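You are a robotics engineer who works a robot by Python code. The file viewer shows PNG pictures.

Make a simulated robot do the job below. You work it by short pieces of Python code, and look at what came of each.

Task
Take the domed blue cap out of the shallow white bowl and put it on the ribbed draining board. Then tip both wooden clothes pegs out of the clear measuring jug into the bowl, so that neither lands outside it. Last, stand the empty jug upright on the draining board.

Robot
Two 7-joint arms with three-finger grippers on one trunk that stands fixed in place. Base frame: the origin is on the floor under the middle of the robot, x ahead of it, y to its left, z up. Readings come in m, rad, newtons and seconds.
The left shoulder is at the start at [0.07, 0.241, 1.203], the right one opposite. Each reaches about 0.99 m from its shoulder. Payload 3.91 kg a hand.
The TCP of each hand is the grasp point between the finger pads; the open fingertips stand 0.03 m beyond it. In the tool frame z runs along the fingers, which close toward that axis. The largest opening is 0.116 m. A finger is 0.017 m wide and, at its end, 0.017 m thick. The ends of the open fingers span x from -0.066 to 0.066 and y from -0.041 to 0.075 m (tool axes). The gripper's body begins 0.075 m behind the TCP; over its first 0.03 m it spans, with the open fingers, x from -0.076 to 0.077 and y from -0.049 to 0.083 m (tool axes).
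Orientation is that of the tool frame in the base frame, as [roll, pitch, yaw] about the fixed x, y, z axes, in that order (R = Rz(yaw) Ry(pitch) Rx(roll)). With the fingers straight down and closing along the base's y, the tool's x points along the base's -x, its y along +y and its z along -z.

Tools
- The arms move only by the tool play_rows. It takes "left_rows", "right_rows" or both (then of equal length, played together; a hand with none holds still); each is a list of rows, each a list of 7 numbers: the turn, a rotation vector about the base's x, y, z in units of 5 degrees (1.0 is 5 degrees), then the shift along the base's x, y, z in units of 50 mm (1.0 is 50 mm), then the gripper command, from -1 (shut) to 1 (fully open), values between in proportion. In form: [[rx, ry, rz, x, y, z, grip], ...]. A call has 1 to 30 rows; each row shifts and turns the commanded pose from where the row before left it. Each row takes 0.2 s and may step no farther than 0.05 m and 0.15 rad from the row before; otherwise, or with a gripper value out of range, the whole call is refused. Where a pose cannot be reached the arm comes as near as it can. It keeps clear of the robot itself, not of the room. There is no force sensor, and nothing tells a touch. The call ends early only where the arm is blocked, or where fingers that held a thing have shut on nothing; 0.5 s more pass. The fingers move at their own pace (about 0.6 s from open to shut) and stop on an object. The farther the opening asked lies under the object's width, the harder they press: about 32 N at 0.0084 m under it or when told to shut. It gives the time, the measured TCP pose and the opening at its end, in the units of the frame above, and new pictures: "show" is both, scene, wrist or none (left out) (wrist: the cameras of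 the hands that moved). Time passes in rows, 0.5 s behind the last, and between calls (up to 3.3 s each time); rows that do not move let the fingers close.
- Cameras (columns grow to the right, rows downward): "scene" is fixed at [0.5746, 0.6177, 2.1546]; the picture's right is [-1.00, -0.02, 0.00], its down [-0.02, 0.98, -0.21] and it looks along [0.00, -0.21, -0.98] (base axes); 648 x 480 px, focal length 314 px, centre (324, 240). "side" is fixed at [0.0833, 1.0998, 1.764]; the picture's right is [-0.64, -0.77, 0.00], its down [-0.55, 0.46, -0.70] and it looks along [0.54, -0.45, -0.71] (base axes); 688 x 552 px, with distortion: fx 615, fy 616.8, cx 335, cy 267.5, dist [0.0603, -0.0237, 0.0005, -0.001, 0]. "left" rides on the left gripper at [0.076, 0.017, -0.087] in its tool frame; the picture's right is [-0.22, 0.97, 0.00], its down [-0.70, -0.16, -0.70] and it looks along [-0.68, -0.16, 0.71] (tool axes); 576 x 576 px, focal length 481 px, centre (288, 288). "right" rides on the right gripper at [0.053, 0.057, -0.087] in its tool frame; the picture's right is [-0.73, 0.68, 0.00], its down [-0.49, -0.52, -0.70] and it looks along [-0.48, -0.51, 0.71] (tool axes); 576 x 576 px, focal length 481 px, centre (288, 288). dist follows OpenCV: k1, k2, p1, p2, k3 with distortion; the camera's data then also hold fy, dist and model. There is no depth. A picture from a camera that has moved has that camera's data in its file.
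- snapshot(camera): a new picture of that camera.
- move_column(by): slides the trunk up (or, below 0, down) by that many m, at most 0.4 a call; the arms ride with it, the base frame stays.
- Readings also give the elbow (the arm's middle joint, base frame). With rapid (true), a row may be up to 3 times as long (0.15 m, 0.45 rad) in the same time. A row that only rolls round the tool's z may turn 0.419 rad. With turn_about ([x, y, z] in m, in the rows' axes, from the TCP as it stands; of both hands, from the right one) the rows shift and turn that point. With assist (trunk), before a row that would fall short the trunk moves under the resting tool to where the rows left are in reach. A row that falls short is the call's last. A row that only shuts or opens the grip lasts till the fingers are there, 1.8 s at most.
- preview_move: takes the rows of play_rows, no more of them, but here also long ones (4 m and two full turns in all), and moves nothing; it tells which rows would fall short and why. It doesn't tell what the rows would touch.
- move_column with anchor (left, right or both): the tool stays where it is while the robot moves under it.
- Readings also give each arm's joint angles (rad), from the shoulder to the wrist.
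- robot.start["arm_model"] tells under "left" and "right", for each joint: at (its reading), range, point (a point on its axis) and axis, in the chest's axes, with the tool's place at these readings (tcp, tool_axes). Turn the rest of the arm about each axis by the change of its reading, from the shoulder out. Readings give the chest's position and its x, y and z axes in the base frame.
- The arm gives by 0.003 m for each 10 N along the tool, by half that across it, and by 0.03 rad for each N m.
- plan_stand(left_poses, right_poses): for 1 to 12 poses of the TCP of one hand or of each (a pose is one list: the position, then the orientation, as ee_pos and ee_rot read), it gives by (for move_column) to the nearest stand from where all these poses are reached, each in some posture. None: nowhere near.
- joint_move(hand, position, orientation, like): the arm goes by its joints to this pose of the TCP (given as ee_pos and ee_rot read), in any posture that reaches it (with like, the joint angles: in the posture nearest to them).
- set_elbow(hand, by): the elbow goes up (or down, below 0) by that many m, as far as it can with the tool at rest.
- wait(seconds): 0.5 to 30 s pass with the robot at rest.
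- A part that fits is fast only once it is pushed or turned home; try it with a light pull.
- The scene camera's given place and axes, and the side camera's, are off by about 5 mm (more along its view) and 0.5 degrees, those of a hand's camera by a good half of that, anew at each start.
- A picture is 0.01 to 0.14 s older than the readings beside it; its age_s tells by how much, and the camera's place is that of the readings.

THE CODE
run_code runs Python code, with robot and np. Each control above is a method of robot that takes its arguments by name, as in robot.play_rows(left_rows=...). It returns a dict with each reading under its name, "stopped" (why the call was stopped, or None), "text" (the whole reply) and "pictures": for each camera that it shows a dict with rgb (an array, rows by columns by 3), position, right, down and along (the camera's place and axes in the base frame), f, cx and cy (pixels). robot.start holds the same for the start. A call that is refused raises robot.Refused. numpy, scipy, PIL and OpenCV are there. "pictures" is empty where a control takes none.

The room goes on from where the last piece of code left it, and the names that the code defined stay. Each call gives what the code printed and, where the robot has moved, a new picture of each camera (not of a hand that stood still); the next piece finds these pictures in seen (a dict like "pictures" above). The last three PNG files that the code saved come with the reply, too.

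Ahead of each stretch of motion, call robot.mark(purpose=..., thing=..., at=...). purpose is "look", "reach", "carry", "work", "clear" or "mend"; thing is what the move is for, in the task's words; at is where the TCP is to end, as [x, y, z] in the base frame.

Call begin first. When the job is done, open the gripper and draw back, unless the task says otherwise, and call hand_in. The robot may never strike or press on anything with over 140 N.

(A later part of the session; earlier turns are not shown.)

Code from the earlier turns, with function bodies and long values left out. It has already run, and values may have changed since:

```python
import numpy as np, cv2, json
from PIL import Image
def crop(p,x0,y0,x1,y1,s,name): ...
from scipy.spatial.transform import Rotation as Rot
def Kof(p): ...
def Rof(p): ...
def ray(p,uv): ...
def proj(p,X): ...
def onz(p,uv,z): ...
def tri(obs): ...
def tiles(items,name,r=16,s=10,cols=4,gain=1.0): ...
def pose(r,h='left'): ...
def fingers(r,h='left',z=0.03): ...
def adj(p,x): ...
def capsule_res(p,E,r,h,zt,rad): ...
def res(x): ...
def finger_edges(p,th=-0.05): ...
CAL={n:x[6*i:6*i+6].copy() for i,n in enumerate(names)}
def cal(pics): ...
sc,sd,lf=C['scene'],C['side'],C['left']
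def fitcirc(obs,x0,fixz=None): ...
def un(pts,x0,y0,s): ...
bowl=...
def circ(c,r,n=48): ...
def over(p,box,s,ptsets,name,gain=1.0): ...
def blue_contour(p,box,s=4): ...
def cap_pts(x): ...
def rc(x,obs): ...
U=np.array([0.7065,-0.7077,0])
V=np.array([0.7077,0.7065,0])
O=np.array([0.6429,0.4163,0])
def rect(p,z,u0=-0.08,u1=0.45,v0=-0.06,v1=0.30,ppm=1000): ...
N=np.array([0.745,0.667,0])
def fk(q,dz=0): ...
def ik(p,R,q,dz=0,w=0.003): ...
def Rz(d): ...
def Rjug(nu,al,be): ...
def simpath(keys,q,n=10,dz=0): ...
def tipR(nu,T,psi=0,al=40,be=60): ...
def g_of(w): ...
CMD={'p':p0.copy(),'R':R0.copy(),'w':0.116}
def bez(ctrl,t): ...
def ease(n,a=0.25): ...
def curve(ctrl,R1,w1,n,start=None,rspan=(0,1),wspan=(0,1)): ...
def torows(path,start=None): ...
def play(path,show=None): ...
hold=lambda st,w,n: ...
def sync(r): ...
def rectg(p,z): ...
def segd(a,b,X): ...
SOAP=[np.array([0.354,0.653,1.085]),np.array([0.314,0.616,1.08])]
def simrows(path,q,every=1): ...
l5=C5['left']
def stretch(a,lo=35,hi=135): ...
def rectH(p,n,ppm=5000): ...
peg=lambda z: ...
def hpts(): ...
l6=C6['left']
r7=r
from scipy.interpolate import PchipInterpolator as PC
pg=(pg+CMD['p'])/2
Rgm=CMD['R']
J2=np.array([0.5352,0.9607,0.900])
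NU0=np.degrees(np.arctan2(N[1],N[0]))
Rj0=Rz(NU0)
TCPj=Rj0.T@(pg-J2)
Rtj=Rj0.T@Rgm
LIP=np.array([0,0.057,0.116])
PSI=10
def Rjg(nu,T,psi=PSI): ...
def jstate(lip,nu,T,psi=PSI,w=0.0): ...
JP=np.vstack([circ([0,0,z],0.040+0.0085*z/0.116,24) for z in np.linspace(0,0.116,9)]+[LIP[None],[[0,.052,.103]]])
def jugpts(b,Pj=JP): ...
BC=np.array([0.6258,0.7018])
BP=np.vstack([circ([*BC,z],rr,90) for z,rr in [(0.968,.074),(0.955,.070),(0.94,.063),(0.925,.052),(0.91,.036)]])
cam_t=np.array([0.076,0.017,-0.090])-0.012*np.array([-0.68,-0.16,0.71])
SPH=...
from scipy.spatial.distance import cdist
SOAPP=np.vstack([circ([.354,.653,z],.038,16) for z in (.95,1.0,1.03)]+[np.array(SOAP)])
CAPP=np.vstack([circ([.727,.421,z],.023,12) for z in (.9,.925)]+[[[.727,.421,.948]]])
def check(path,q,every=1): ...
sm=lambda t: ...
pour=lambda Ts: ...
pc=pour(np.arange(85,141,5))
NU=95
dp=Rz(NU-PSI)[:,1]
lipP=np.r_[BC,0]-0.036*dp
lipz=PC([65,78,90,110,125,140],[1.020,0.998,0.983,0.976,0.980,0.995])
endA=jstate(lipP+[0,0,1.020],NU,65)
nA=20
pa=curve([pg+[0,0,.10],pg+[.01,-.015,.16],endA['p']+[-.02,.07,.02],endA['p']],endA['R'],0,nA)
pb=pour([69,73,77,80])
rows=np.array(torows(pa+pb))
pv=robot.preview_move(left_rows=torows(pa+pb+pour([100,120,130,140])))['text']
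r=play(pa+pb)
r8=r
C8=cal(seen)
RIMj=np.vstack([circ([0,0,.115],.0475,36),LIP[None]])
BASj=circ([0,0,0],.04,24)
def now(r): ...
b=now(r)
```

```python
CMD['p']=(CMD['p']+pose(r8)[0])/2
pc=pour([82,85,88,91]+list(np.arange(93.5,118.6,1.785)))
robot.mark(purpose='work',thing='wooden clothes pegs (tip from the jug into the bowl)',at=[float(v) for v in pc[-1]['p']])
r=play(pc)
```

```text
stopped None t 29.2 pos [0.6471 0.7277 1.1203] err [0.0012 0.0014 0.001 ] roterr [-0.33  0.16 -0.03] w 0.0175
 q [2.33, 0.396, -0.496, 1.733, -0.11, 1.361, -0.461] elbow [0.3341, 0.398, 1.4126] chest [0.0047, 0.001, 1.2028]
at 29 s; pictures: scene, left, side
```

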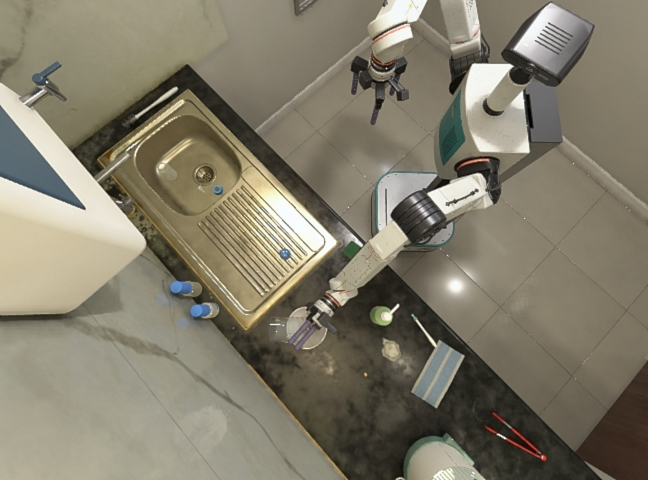

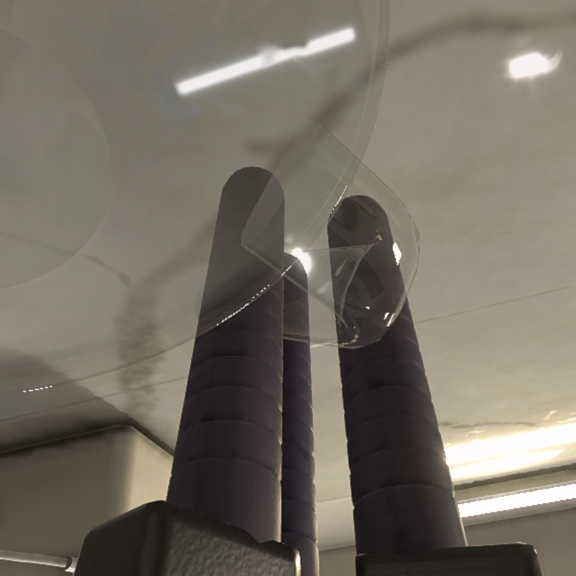

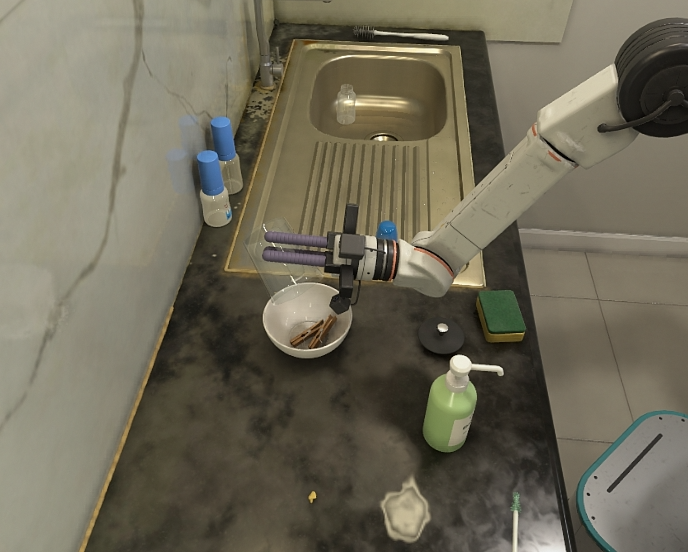

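```python
RAW9=dict(seen);r9=r
crop(seen['side'],235,205,365,370,6,'a.png')
CMD['p']=(CMD['p']+pose(r9)[0])/2
T9=118.49
JD=O+0.16*U+0.1595*V+[0,0,0.893];NUD=35
def upright(base,nu): return {'p':np.array(base)+Rz(nu)@TCPj,'R':Rz(nu)@Rtj,'w':0.0}
hov=upright(JD+[0,0,0.018],NUD);nD=24
pd_=curve([CMD['p']+[.05,-.02,.04],[.80,.56,1.15],hov['p']+[-.01,.03,.14],hov['p']+[0,0,.07],hov['p']],hov['R'],0,nD)
for b,e in zip(pd_,ease(nD)): b['R']=Rjg(NU+(NUD-NU)*sm((e-.05)/.87),T9*(1-0.5*(sm(e/.88)+min(1,e/.88))))@Rtj
q=check(pd_+[upright(JD,NUD)],np.array(r9['left_joint angles']))
rows=np.array(torows(pd_));print(np.linalg.norm(rows[:,:3],axis=1).max()*5,np.linalg.norm(rows[:,3:6],axis=1).max())
print(robot.preview_move(left_rows=torows(pd_+[upright(JD,NUD)]))['text'])
```

```text
0 [0.651 0.725 1.123] [ 2.3  0.4 -0.5  1.7 -0.1  1.3 -0.5] e0.000 jug-bowl 0.035 jug-cap 0.250 low 0.981 | hand-bowl 0.042 cap 0.224 low 1.008 soap 0.087
1 [0.66  0.719 1.128] [ 2.3  0.4 -0.5  1.7 -0.1  1.3 -0.5] e0.000 jug-bowl 0.035 jug-cap 0.246 low 0.986 | hand-bowl 0.050 cap 0.222 low 1.016 soap 0.099
2 [0.671 0.71  1.133] [ 2.4  0.4 -0.5  1.7 -0.   1.2 -0.6] e0.000 jug-bowl 0.034 jug-cap 0.238 low 0.990 | hand-bowl 0.059 cap 0.220 low 1.025 soap 0.116
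3 [0.685 0.696 1.138] [ 2.4  0.3 -0.5  1.7  0.   1.1 -0.6] e0.000 jug-bowl 0.032 jug-cap 0.227 low 0.995 | hand-bowl 0.068 cap 0.213 low 1.036 soap 0.135
4 [0.702 0.678 1.141] [ 2.4  0.3 -0.5  1.7  0.   1.  -0.6] e0.000 jug-bowl 0.032 jug-cap 0.213 low 0.999 | hand-bowl 0.080 cap 0.206 low 1.048 soap 0.156
5 [0.72  0.657 1.142] [ 2.4  0.3 -0.4  1.7  0.1  0.9 -0.7] e0.000 jug-bowl 0.037 jug-cap 0.196 low 1.005 | hand-bowl 0.093 cap 0.199 low 1.061 soap 0.180
6 [0.737 0.635 1.142] [ 2.4  0.2 -0.4  1.7  0.1  0.8 -0.7] e0.000 jug-bowl 0.046 jug-cap 0.178 low 1.010 | hand-bowl 0.107 cap 0.194 low 1.070 soap 0.203
7 [0.753 0.613 1.141] [ 2.4  0.2 -0.4  1.6  0.1  0.6 -0.8] e0.000 jug-bowl 0.057 jug-cap 0.159 low 1.015 | hand-bowl 0.122 cap 0.188 low 1.077 soap 0.227
8 [0.769 0.591 1.138] [ 2.4  0.1 -0.4  1.6  0.1  0.5 -0.8] e0.000 jug-bowl 0.070 jug-cap 0.141 low 1.008 | hand-bowl 0.137 cap 0.184 low 1.085 soap 0.250
9 [0.785 0.568 1.135] [ 2.4  0.1 -0.5  1.6  0.1  0.3 -0.8] e0.000 jug-bowl 0.083 jug-cap 0.126 low 1.002 | hand-bowl 0.154 cap 0.180 low 1.092 soap 0.270
10 [0.8   0.546 1.131] [ 2.4  0.  -0.5  1.5  0.1  0.2 -0.9] e0.000 jug-bowl 0.098 jug-cap 0.113 low 0.998 | hand-bowl 0.171 cap 0.178 low 1.099 soap 0.292
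11 [0.815 0.523 1.126] [ 2.3 -0.  -0.5  1.5  0.1  0.1 -0.9] e0.000 jug-bowl 0.114 jug-cap 0.104 low 0.995 | hand-bowl 0.189 cap 0.176 low 1.105 soap 0.317
12 [0.83  0.501 1.12 ] [ 2.3 -0.1 -0.5  1.4  0.1  0.  -0.9] e0.000 jug-bowl 0.131 jug-cap 0.097 low 0.993 | hand-bowl 0.208 cap 0.174 low 1.110 soap 0.343
13 [0.844 0.478 1.113] [ 2.3 -0.1 -0.5  1.4  0.1 -0.1 -0.9] e0.000 jug-bowl 0.151 jug-cap 0.092 low 0.993 | hand-bowl 0.224 cap 0.172 low 1.114 soap 0.366
14 [0.858 0.456 1.104] [ 2.2 -0.1 -0.5  1.3  0.1 -0.2 -0.9] e0.000 jug-bowl 0.171 jug-cap 0.089 low 0.993 | hand-bowl 0.240 cap 0.170 low 1.115 soap 0.386
15 [0.871 0.434 1.094] [ 2.2 -0.2 -0.5  1.2  0.  -0.2 -1. ] e0.000 jug-bowl 0.192 jug-cap 0.088 low 0.992 | hand-bowl 0.256 cap 0.168 low 1.102 soap 0.407
16 [0.884 0.413 1.081] [ 2.1 -0.2 -0.5  1.2 -0.  -0.3 -1. ] e0.000 jug-bowl 0.210 jug-cap 0.088 low 0.990 | hand-bowl 0.272 cap 0.166 low 1.083 soap 0.428
17 [0.895 0.393 1.066] [ 2.  -0.2 -0.5  1.1 -0.  -0.3 -1. ] e0.000 jug-bowl 0.226 jug-cap 0.088 low 0.986 | hand-bowl 0.288 cap 0.163 low 1.062 soap 0.448
18 [0.905 0.375 1.047] [ 2.  -0.3 -0.6  1.  -0.1 -0.4 -1. ] e0.000 jug-bowl 0.239 jug-cap 0.086 low 0.978 | hand-bowl 0.300 cap 0.159 low 1.037 soap 0.462
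19 [0.911 0.363 1.027] [ 1.9 -0.3 -0.6  1.  -0.1 -0.4 -1. ] e0.000 jug-bowl 0.250 jug-cap 0.083 low 0.963 | hand-bowl 0.305 cap 0.149 low 1.014 soap 0.463
20 [0.915 0.356 1.008] [ 1.9 -0.3 -0.6  1.  -0.1 -0.3 -1. ] e0.000 jug-bowl 0.255 jug-cap 0.080 low 0.944 | hand-bowl 0.304 cap 0.136 low 0.996 soap 0.460
21 [0.916 0.354 0.993] [ 1.8 -0.3 -0.6  1.  -0.1 -0.3 -0.9] e0.000 jug-bowl 0.255 jug-cap 0.079 low 0.928 | hand-bowl 0.303 cap 0.126 low 0.980 soap 0.458
22 [0.916 0.353 0.982] [ 1.8 -0.3 -0.7  1.  -0.1 -0.3 -0.9] e0.000 jug-bowl 0.253 jug-cap 0.079 low 0.917 | hand-bowl 0.300 cap 0.119 low 0.969 soap 0.455
23 [0.916 0.353 0.975] [ 1.8 -0.3 -0.7  0.9 -0.1 -0.3 -0.9] e0.000 jug-bowl 0.252 jug-cap 0.078 low 0.911 | hand-bowl 0.299 cap 0.114 low 0.963 soap 0.454
24 [0.916 0.353 0.957] [ 1.8 -0.3 -0.7  0.9 -0.1 -0.3 -0.9] e0.000 jug-bowl 0.248 jug-cap 0.077 low 0.893 | hand-bowl 0.296 cap 0.103 low 0.945 soap 0.449
8.842150008493109 0.5518226879281483
every row is in reach
at 29 s; pictures: scene, side, a.png
```

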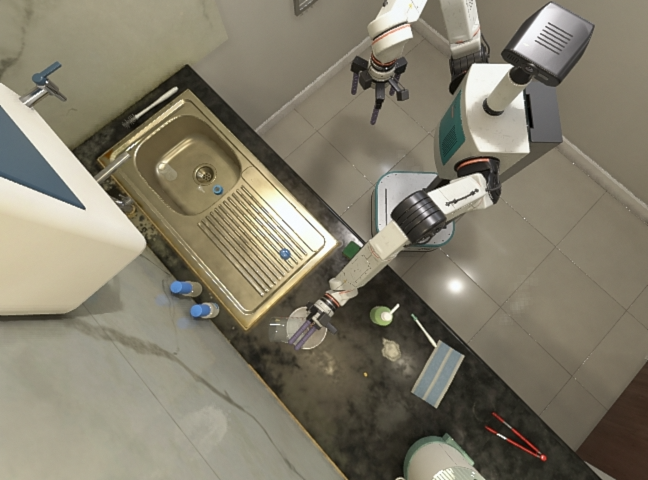

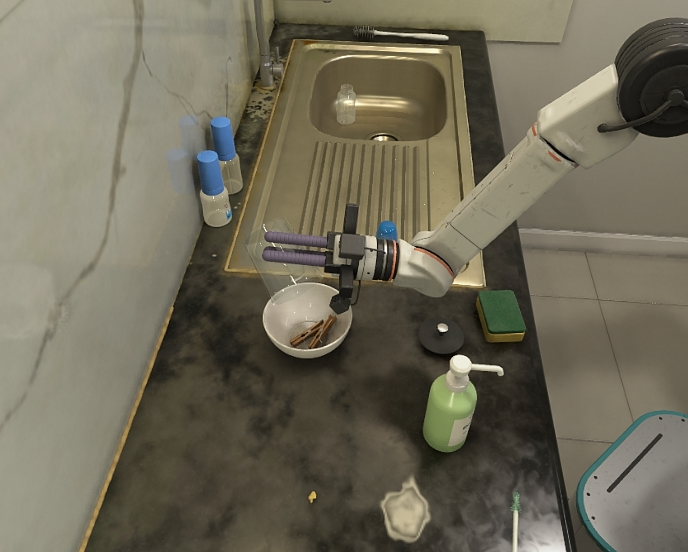

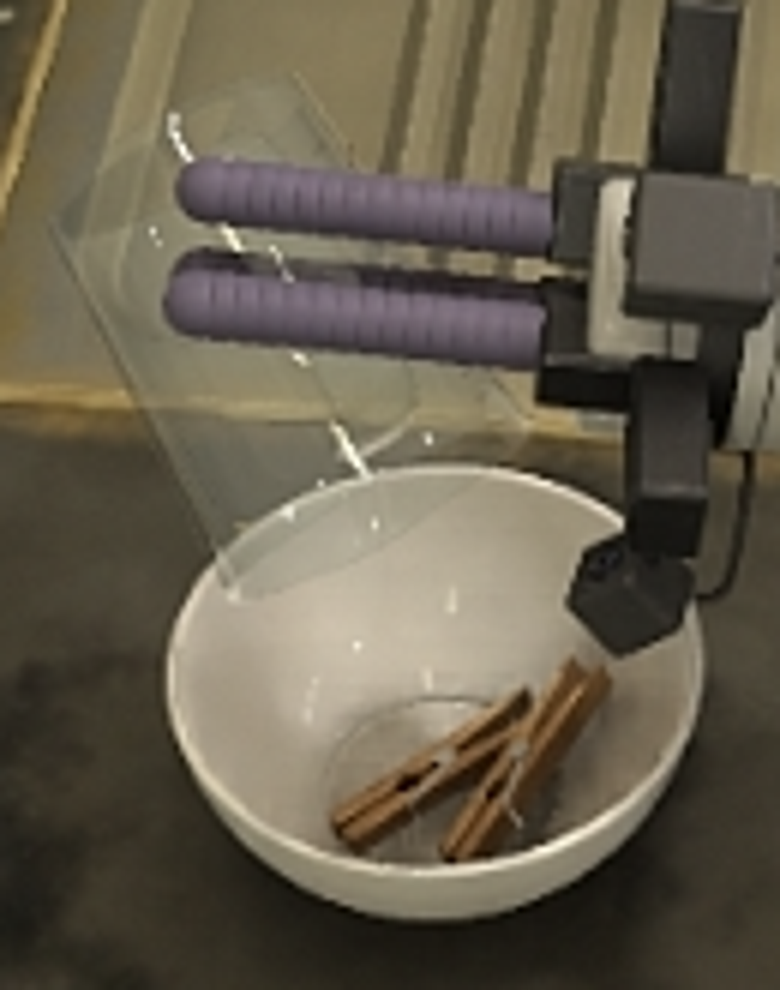

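```python
nD=26
pd_=curve([CMD['p']+[.05,-.02,.04],[.80,.56,1.15],hov['p']+[-.01,.03,.14],hov['p']+[0,0,.07],hov['p']],hov['R'],0,nD)
for b,e in zip(pd_,ease(nD)): b['R']=Rjg(NU+(NUD-NU)*sm((e-.05)/.87),T9*(1-0.5*(sm(e/.88)+min(1,e/.88))))@Rtj
rows=np.array(torows(pd_));print(np.linalg.norm(rows[:,:3],axis=1).max()*5)
robot.mark(purpose='carry',thing='empty jug',at=[float(v) for v in upright(JD,NUD)['p']])
r=play(pd_)
```

```text
8.148907214703128
stopped None t 36.7 pos [0.9179 0.3538 0.9763] err [0.0017 0.0011 0.0011] roterr [ 0.2  -0.16  0.3 ] w 0.0175
 q [1.904, -0.195, -0.365, 0.984, -0.764, -0.412, -0.44] elbow [0.4263, 0.1812, 1.2932] chest [0.0059, -0.0003, 1.2036]
at 37 s; pictures: scene, left, side
```

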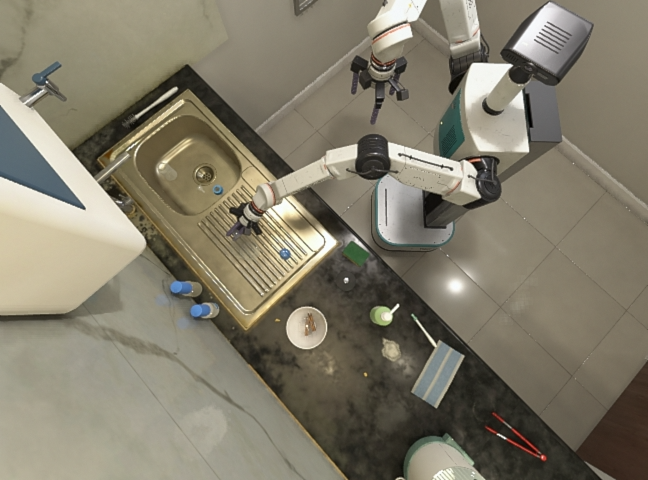

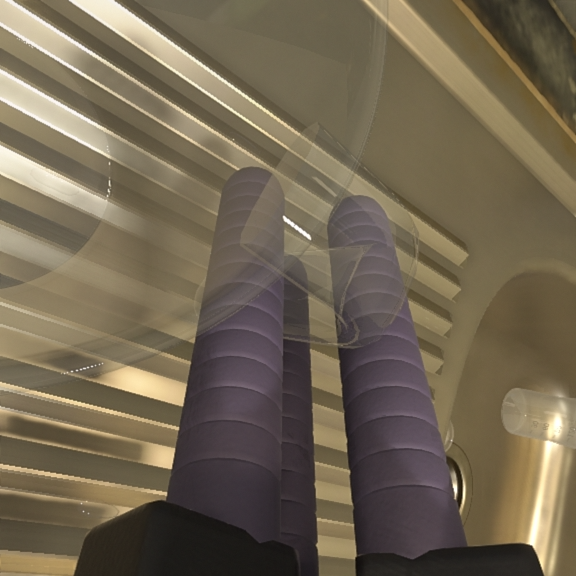

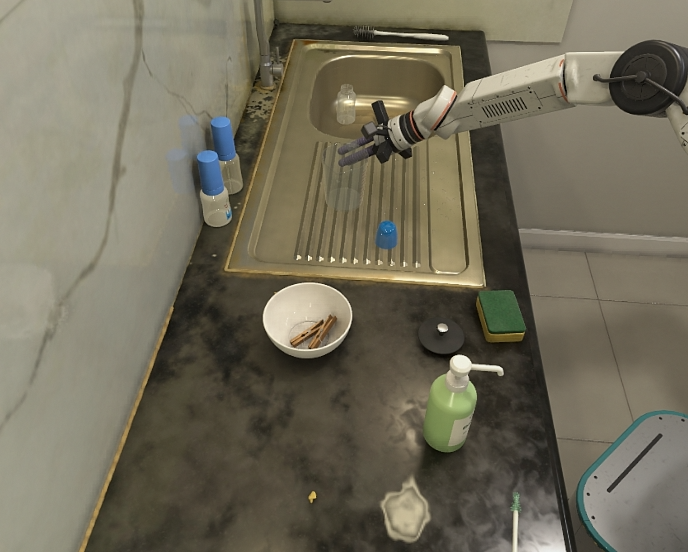

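```python
RAW10=dict(seen);r10=r
C10=cal(seen);l10=C10['left']
def patch(p,c,z,half=0.03,n=60):
    g=np.linspace(-half,half,n);xx,yy=np.meshgrid(g,g)
    X=np.stack([c[0]+xx,c[1]+yy,np.full_like(xx,z)],-1)
    m=proj(p,X.reshape(-1,3)).reshape(n,n,2).astype(np.float32)-0.5
    a=cv2.remap(p['rgb'].astype(np.float32).mean(2),m[...,0],m[...,1],cv2.INTER_LINEAR)
    a=np.log(a+1);a=cv2.GaussianBlur(a,(0,0),1.5)-cv2.GaussianBlur(a,(0,0),8);return (a-a.mean())/a.std()
zs=np.arange(0.885,0.915,0.001)
for p_,uv in [(l5,(90,250)),(l5,(70,330)),(l5,(370,130)),(l6,(60,390)),(l6,(520,360))]:
    c=onz(p_,uv,0.9);sc_=[(patch(p_,c,z)*patch(sd,c,z)).mean() for z in zs];print(c,zs[np.argmax(sc_)],round(max(sc_),2))
def rectg2(p,z):
    a=rect(p,z,0.10,0.43,0.09,0.26,2400).copy()
    for v in [.1,.125,.148,.171,.194,.217,.239]:
        for x0 in (0,400,750): cv2.line(a,(x0,int((v-.09)*2400)),(x0+30,int((v-.09)*2400)),(255,0,0),1)
    return a
Image.fromarray(np.vstack([rectg2(l10,0.892),rectg2(sd,0.892),rectg2(lf,0.892)])).save('a.png')
b=now(r10)
over(C10['side'],(305,125,425,255),7,[jugpts(b,RIMj),jugpts(b,BASj)],'b.png',1.2)
c=jugpts(b,np.zeros((1,3)))[0];print(c,(c-O)@U,(c-O)@V)
```

```text
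[0.5209 0.8739 0.9   ] 0.914 0.44
[0.5026 0.8415 0.9   ] 0.885 0.19
[0.7202 0.9093 0.9   ] 0.899 0.99
[0.5344 0.8821 0.9   ] 0.892 0.24
[0.7778 0.7972 0.9   ] 0.904 0.98
[0.8704 0.4168 0.9122] 0.1603740888067916 0.16133854825989388
at 37 s; pictures: a.png, b.png
```

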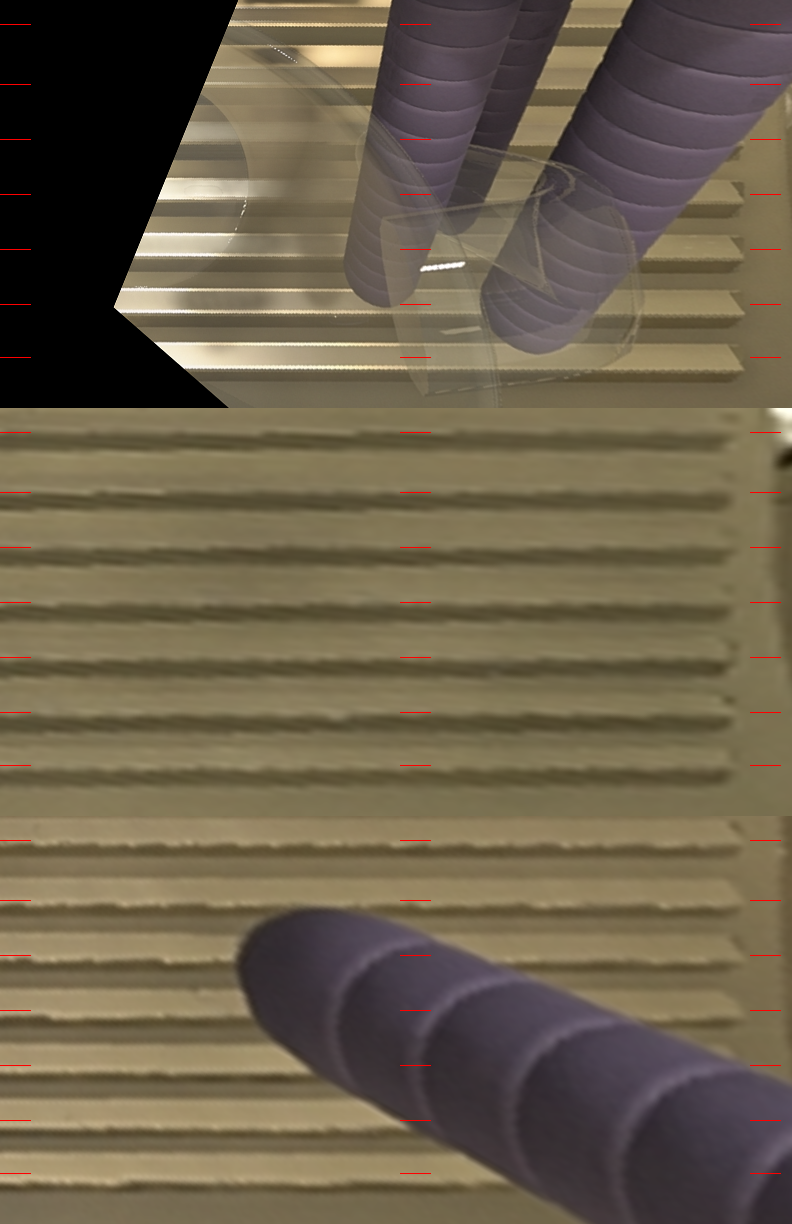

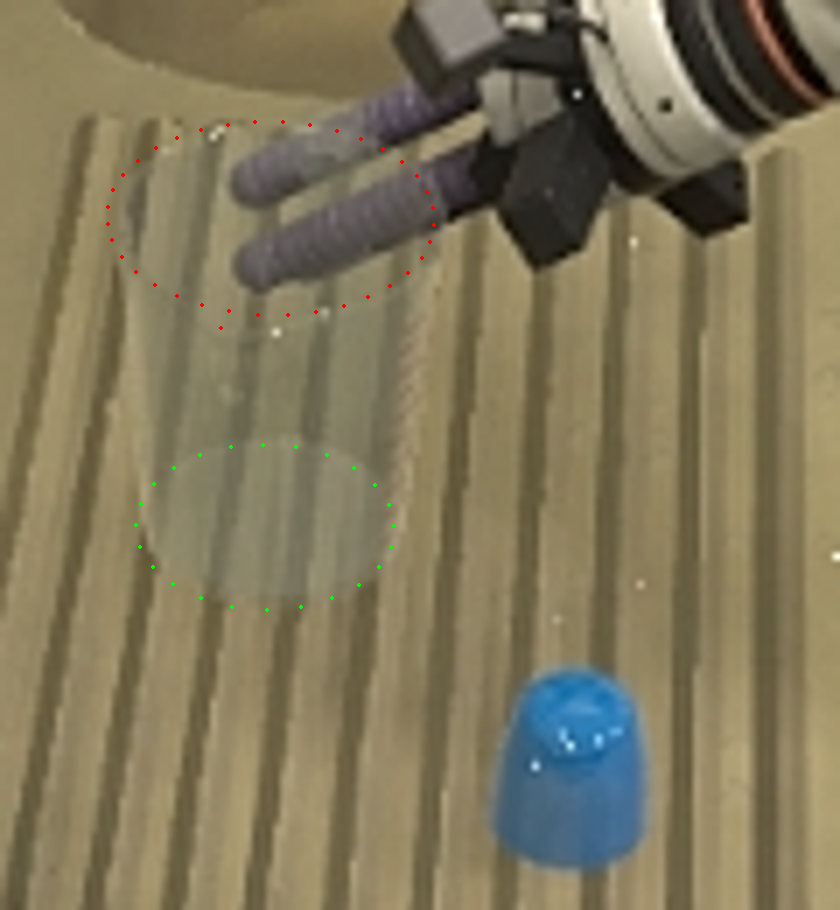

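```python
CMD['p']=(CMD['p']+pose(r10)[0])/2
tgt=CMD['p']+[0,0,-0.0192]
path=curve([tgt],CMD['R'],0.0,5)
path+=hold(path[-1],0.0,1)
r=play(path)
Hd=-Rz(NUD)[:,1]
robot.mark(purpose='clear',thing='empty jug',at=[float(v) for v in tgt+0.003*Hd])
path=hold(CMD,0.027,1)+[{'p':tgt+0.003*Hd,'R':CMD['R'].copy(),'w':0.033}]
r=play(path)
```

```text
stopped None t 38.0 pos [0.9167 0.3534 0.9603] err [-0.0003  0.0001  0.0037] roterr [0.53 0.15 0.28] w 0.0175
 q [1.868, -0.201, -0.386, 0.967, -0.77, -0.403, -0.421] elbow [0.4264, 0.1808, 1.2831] chest [0.0055, -0.0005, 1.2037]
stopped None t 39.4 pos [0.9172 0.352  0.9556] err [-0.0016  0.0012 -0.001 ] roterr [0.21 0.01 0.32] w 0.0322
 q [1.861, -0.197, -0.38, 0.956, -0.766, -0.405, -0.421] elbow [0.4294, 0.1811, 1.2769] chest [0.0057, -0.0004, 1.2036]
at 39 s; pictures: scene, left, side
```

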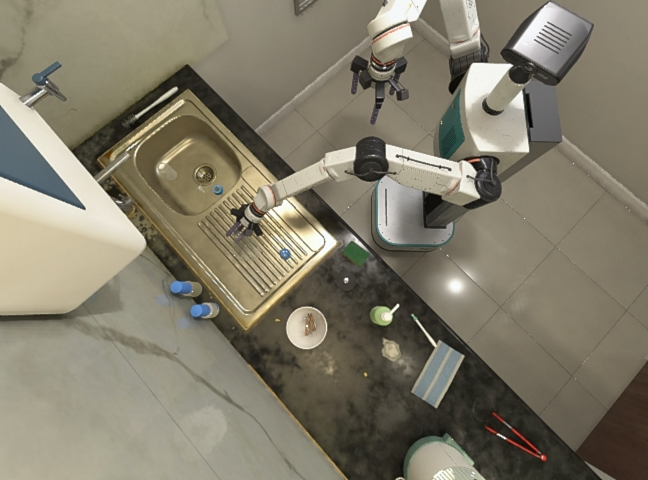

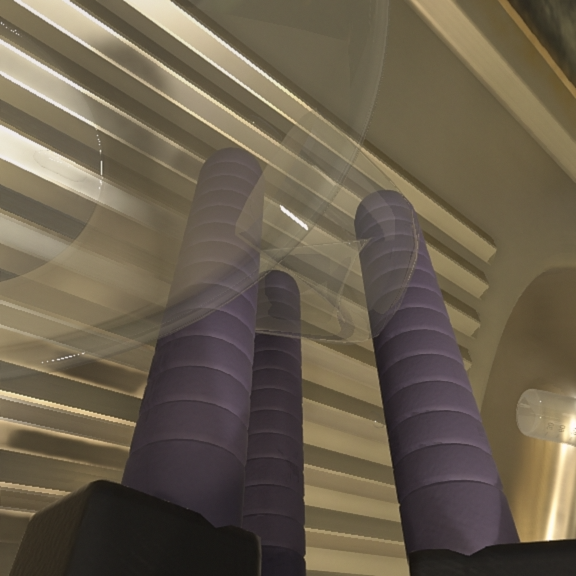

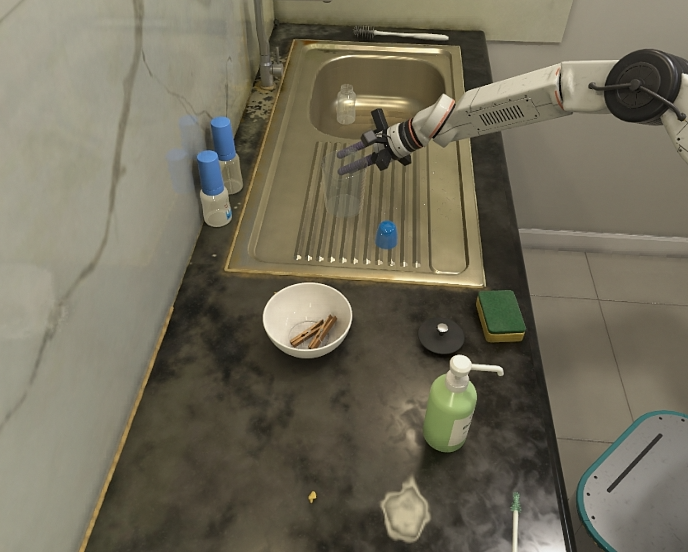

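```python
zt=CMD['R'][:,2];p=CMD['p'].copy()
end=p-0.20*zt+[0,0,0.05]
path=curve([p-0.09*zt,p-0.16*zt,end],CMD['R'],0.116,11,wspan=(.62,1))
pv=robot.preview_move(left_rows=torows(path))['text'];print(pv)
assert pv.startswith('every')
robot.mark(purpose='clear',thing='empty jug',at=[float(v) for v in end])
r=play(path)
fs=adj(robot.snapshot(camera='side')['pictures']['side'],CAL['side']);fc=adj(robot.snapshot(camera='scene')['pictures']['scene'],CAL['scene'])
over(fs,(250,125,430,370),5,[circ(JD+[0,0,.115],.0475,24),circ(JD,.04,24),circ(bowl[0][:3],bowl[0][3],24)],'a.png',1.15)
crop(fc,190,190,410,370,5,'b.png')
```

```text
every row is in reach
stopped None t 43.7 pos [0.7869 0.2518 1.1206] err [-0.0005 -0.0011 -0.0006] roterr [0.32 0.04 0.26] w 0.1155
 q [2.492, -0.122, 0.127, 1.6, -1.222, -0.745, -0.007] elbow [0.3181, 0.1926, 1.4745] chest [0.0053, -0.0002, 1.2025]
at 44 s; pictures: scene, left, side, a.png, b.png
```

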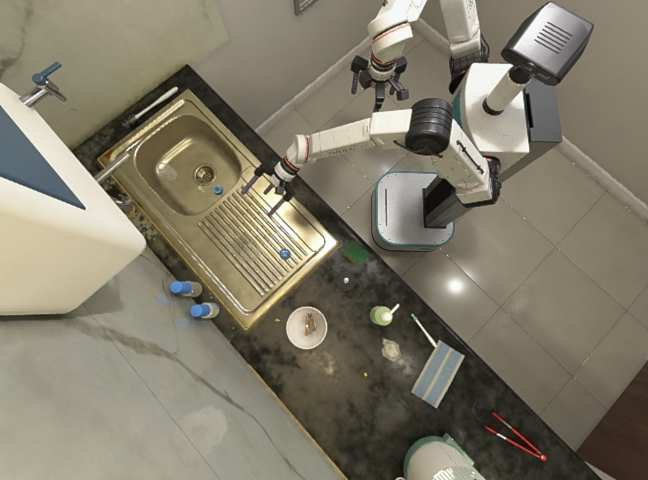

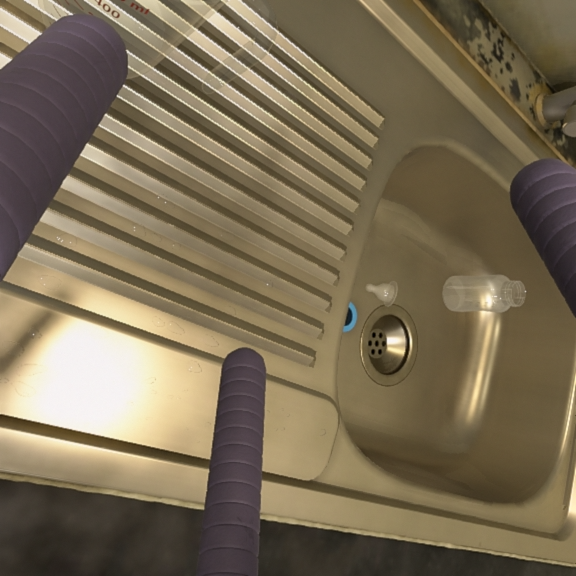

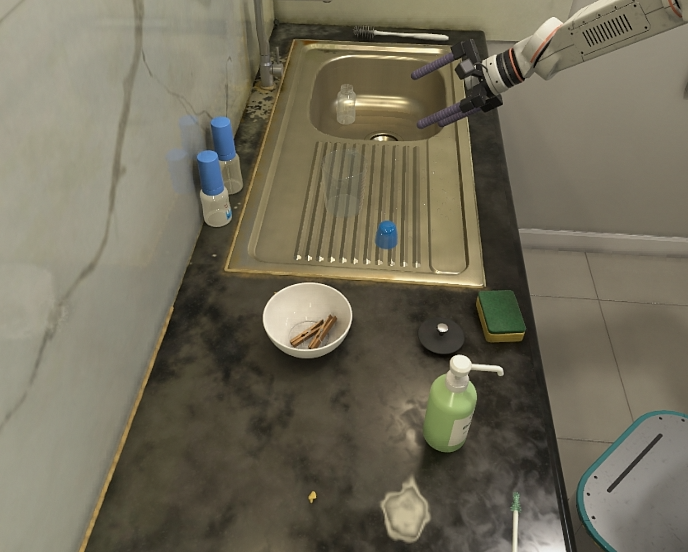

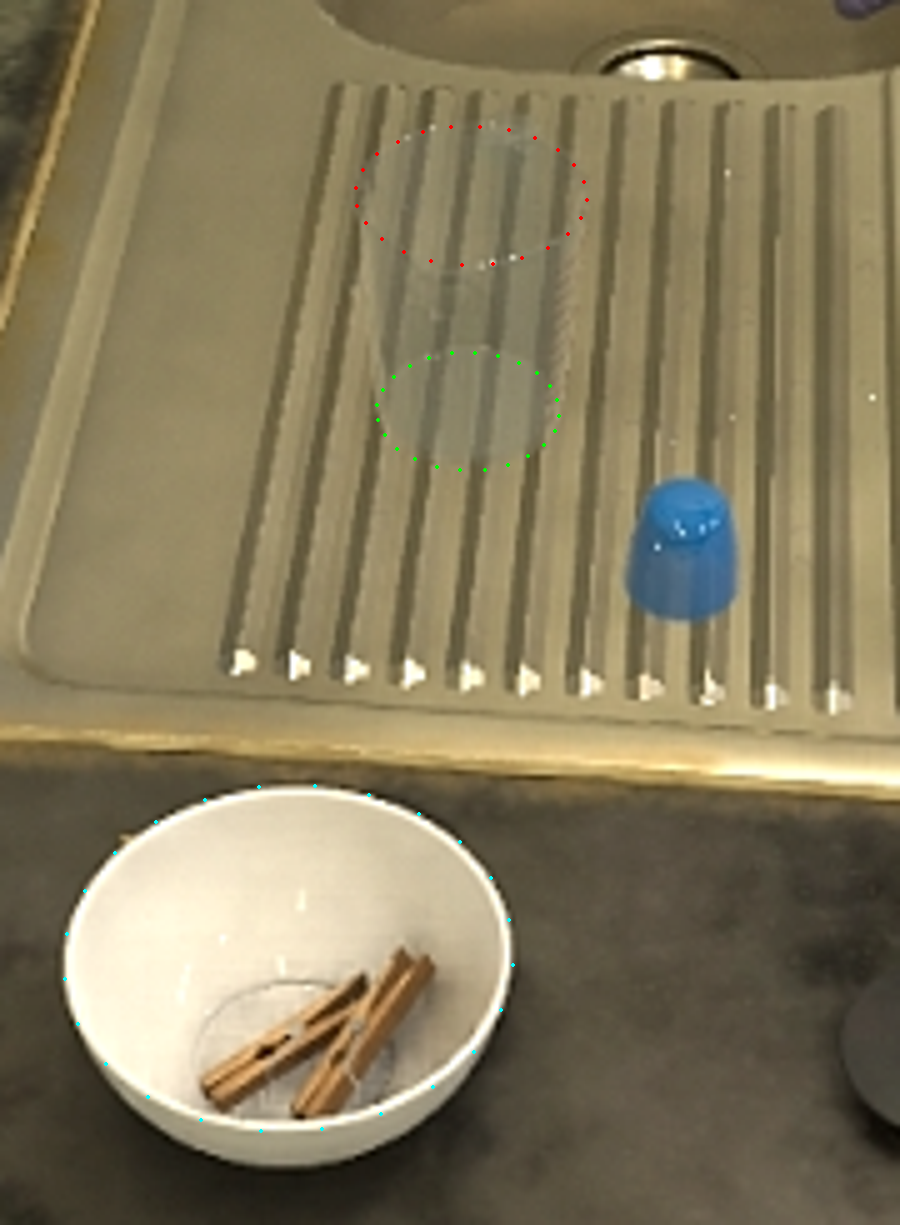

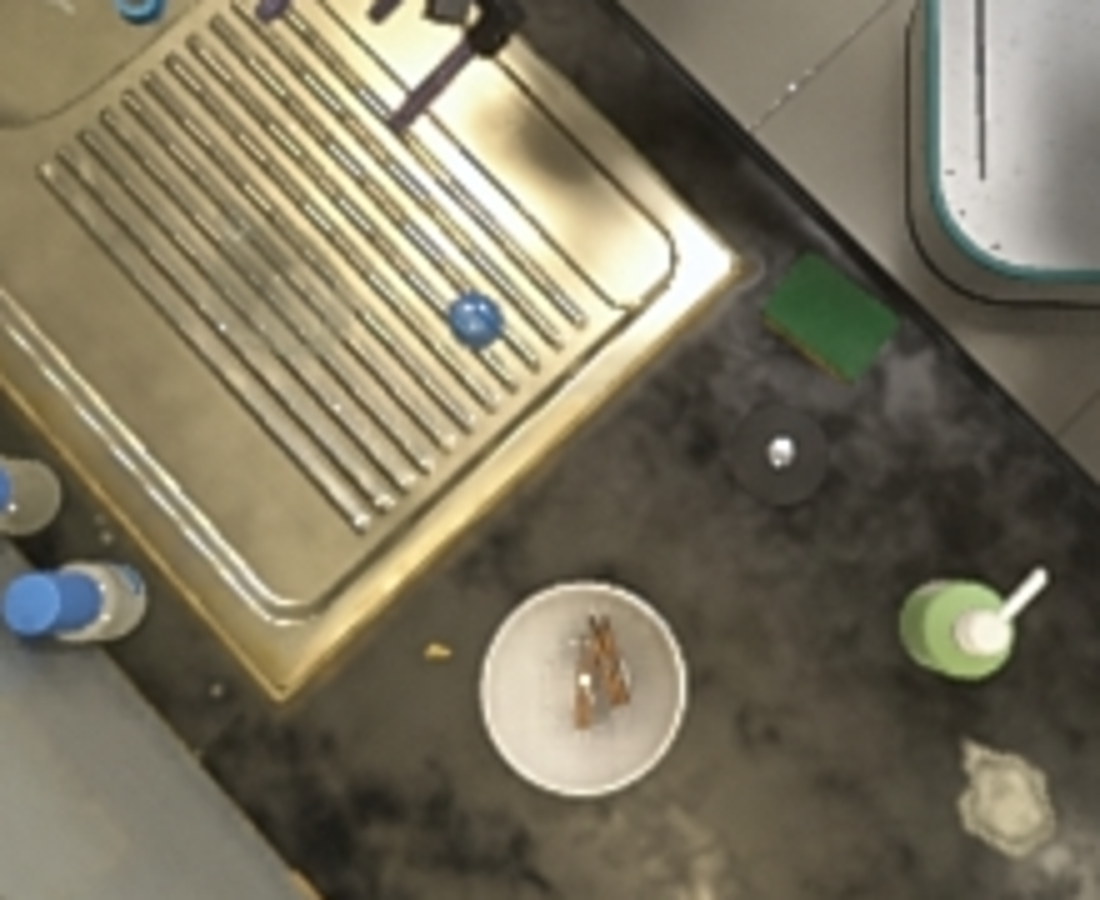

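Request:
hand_in()

```text
Handed in.
```

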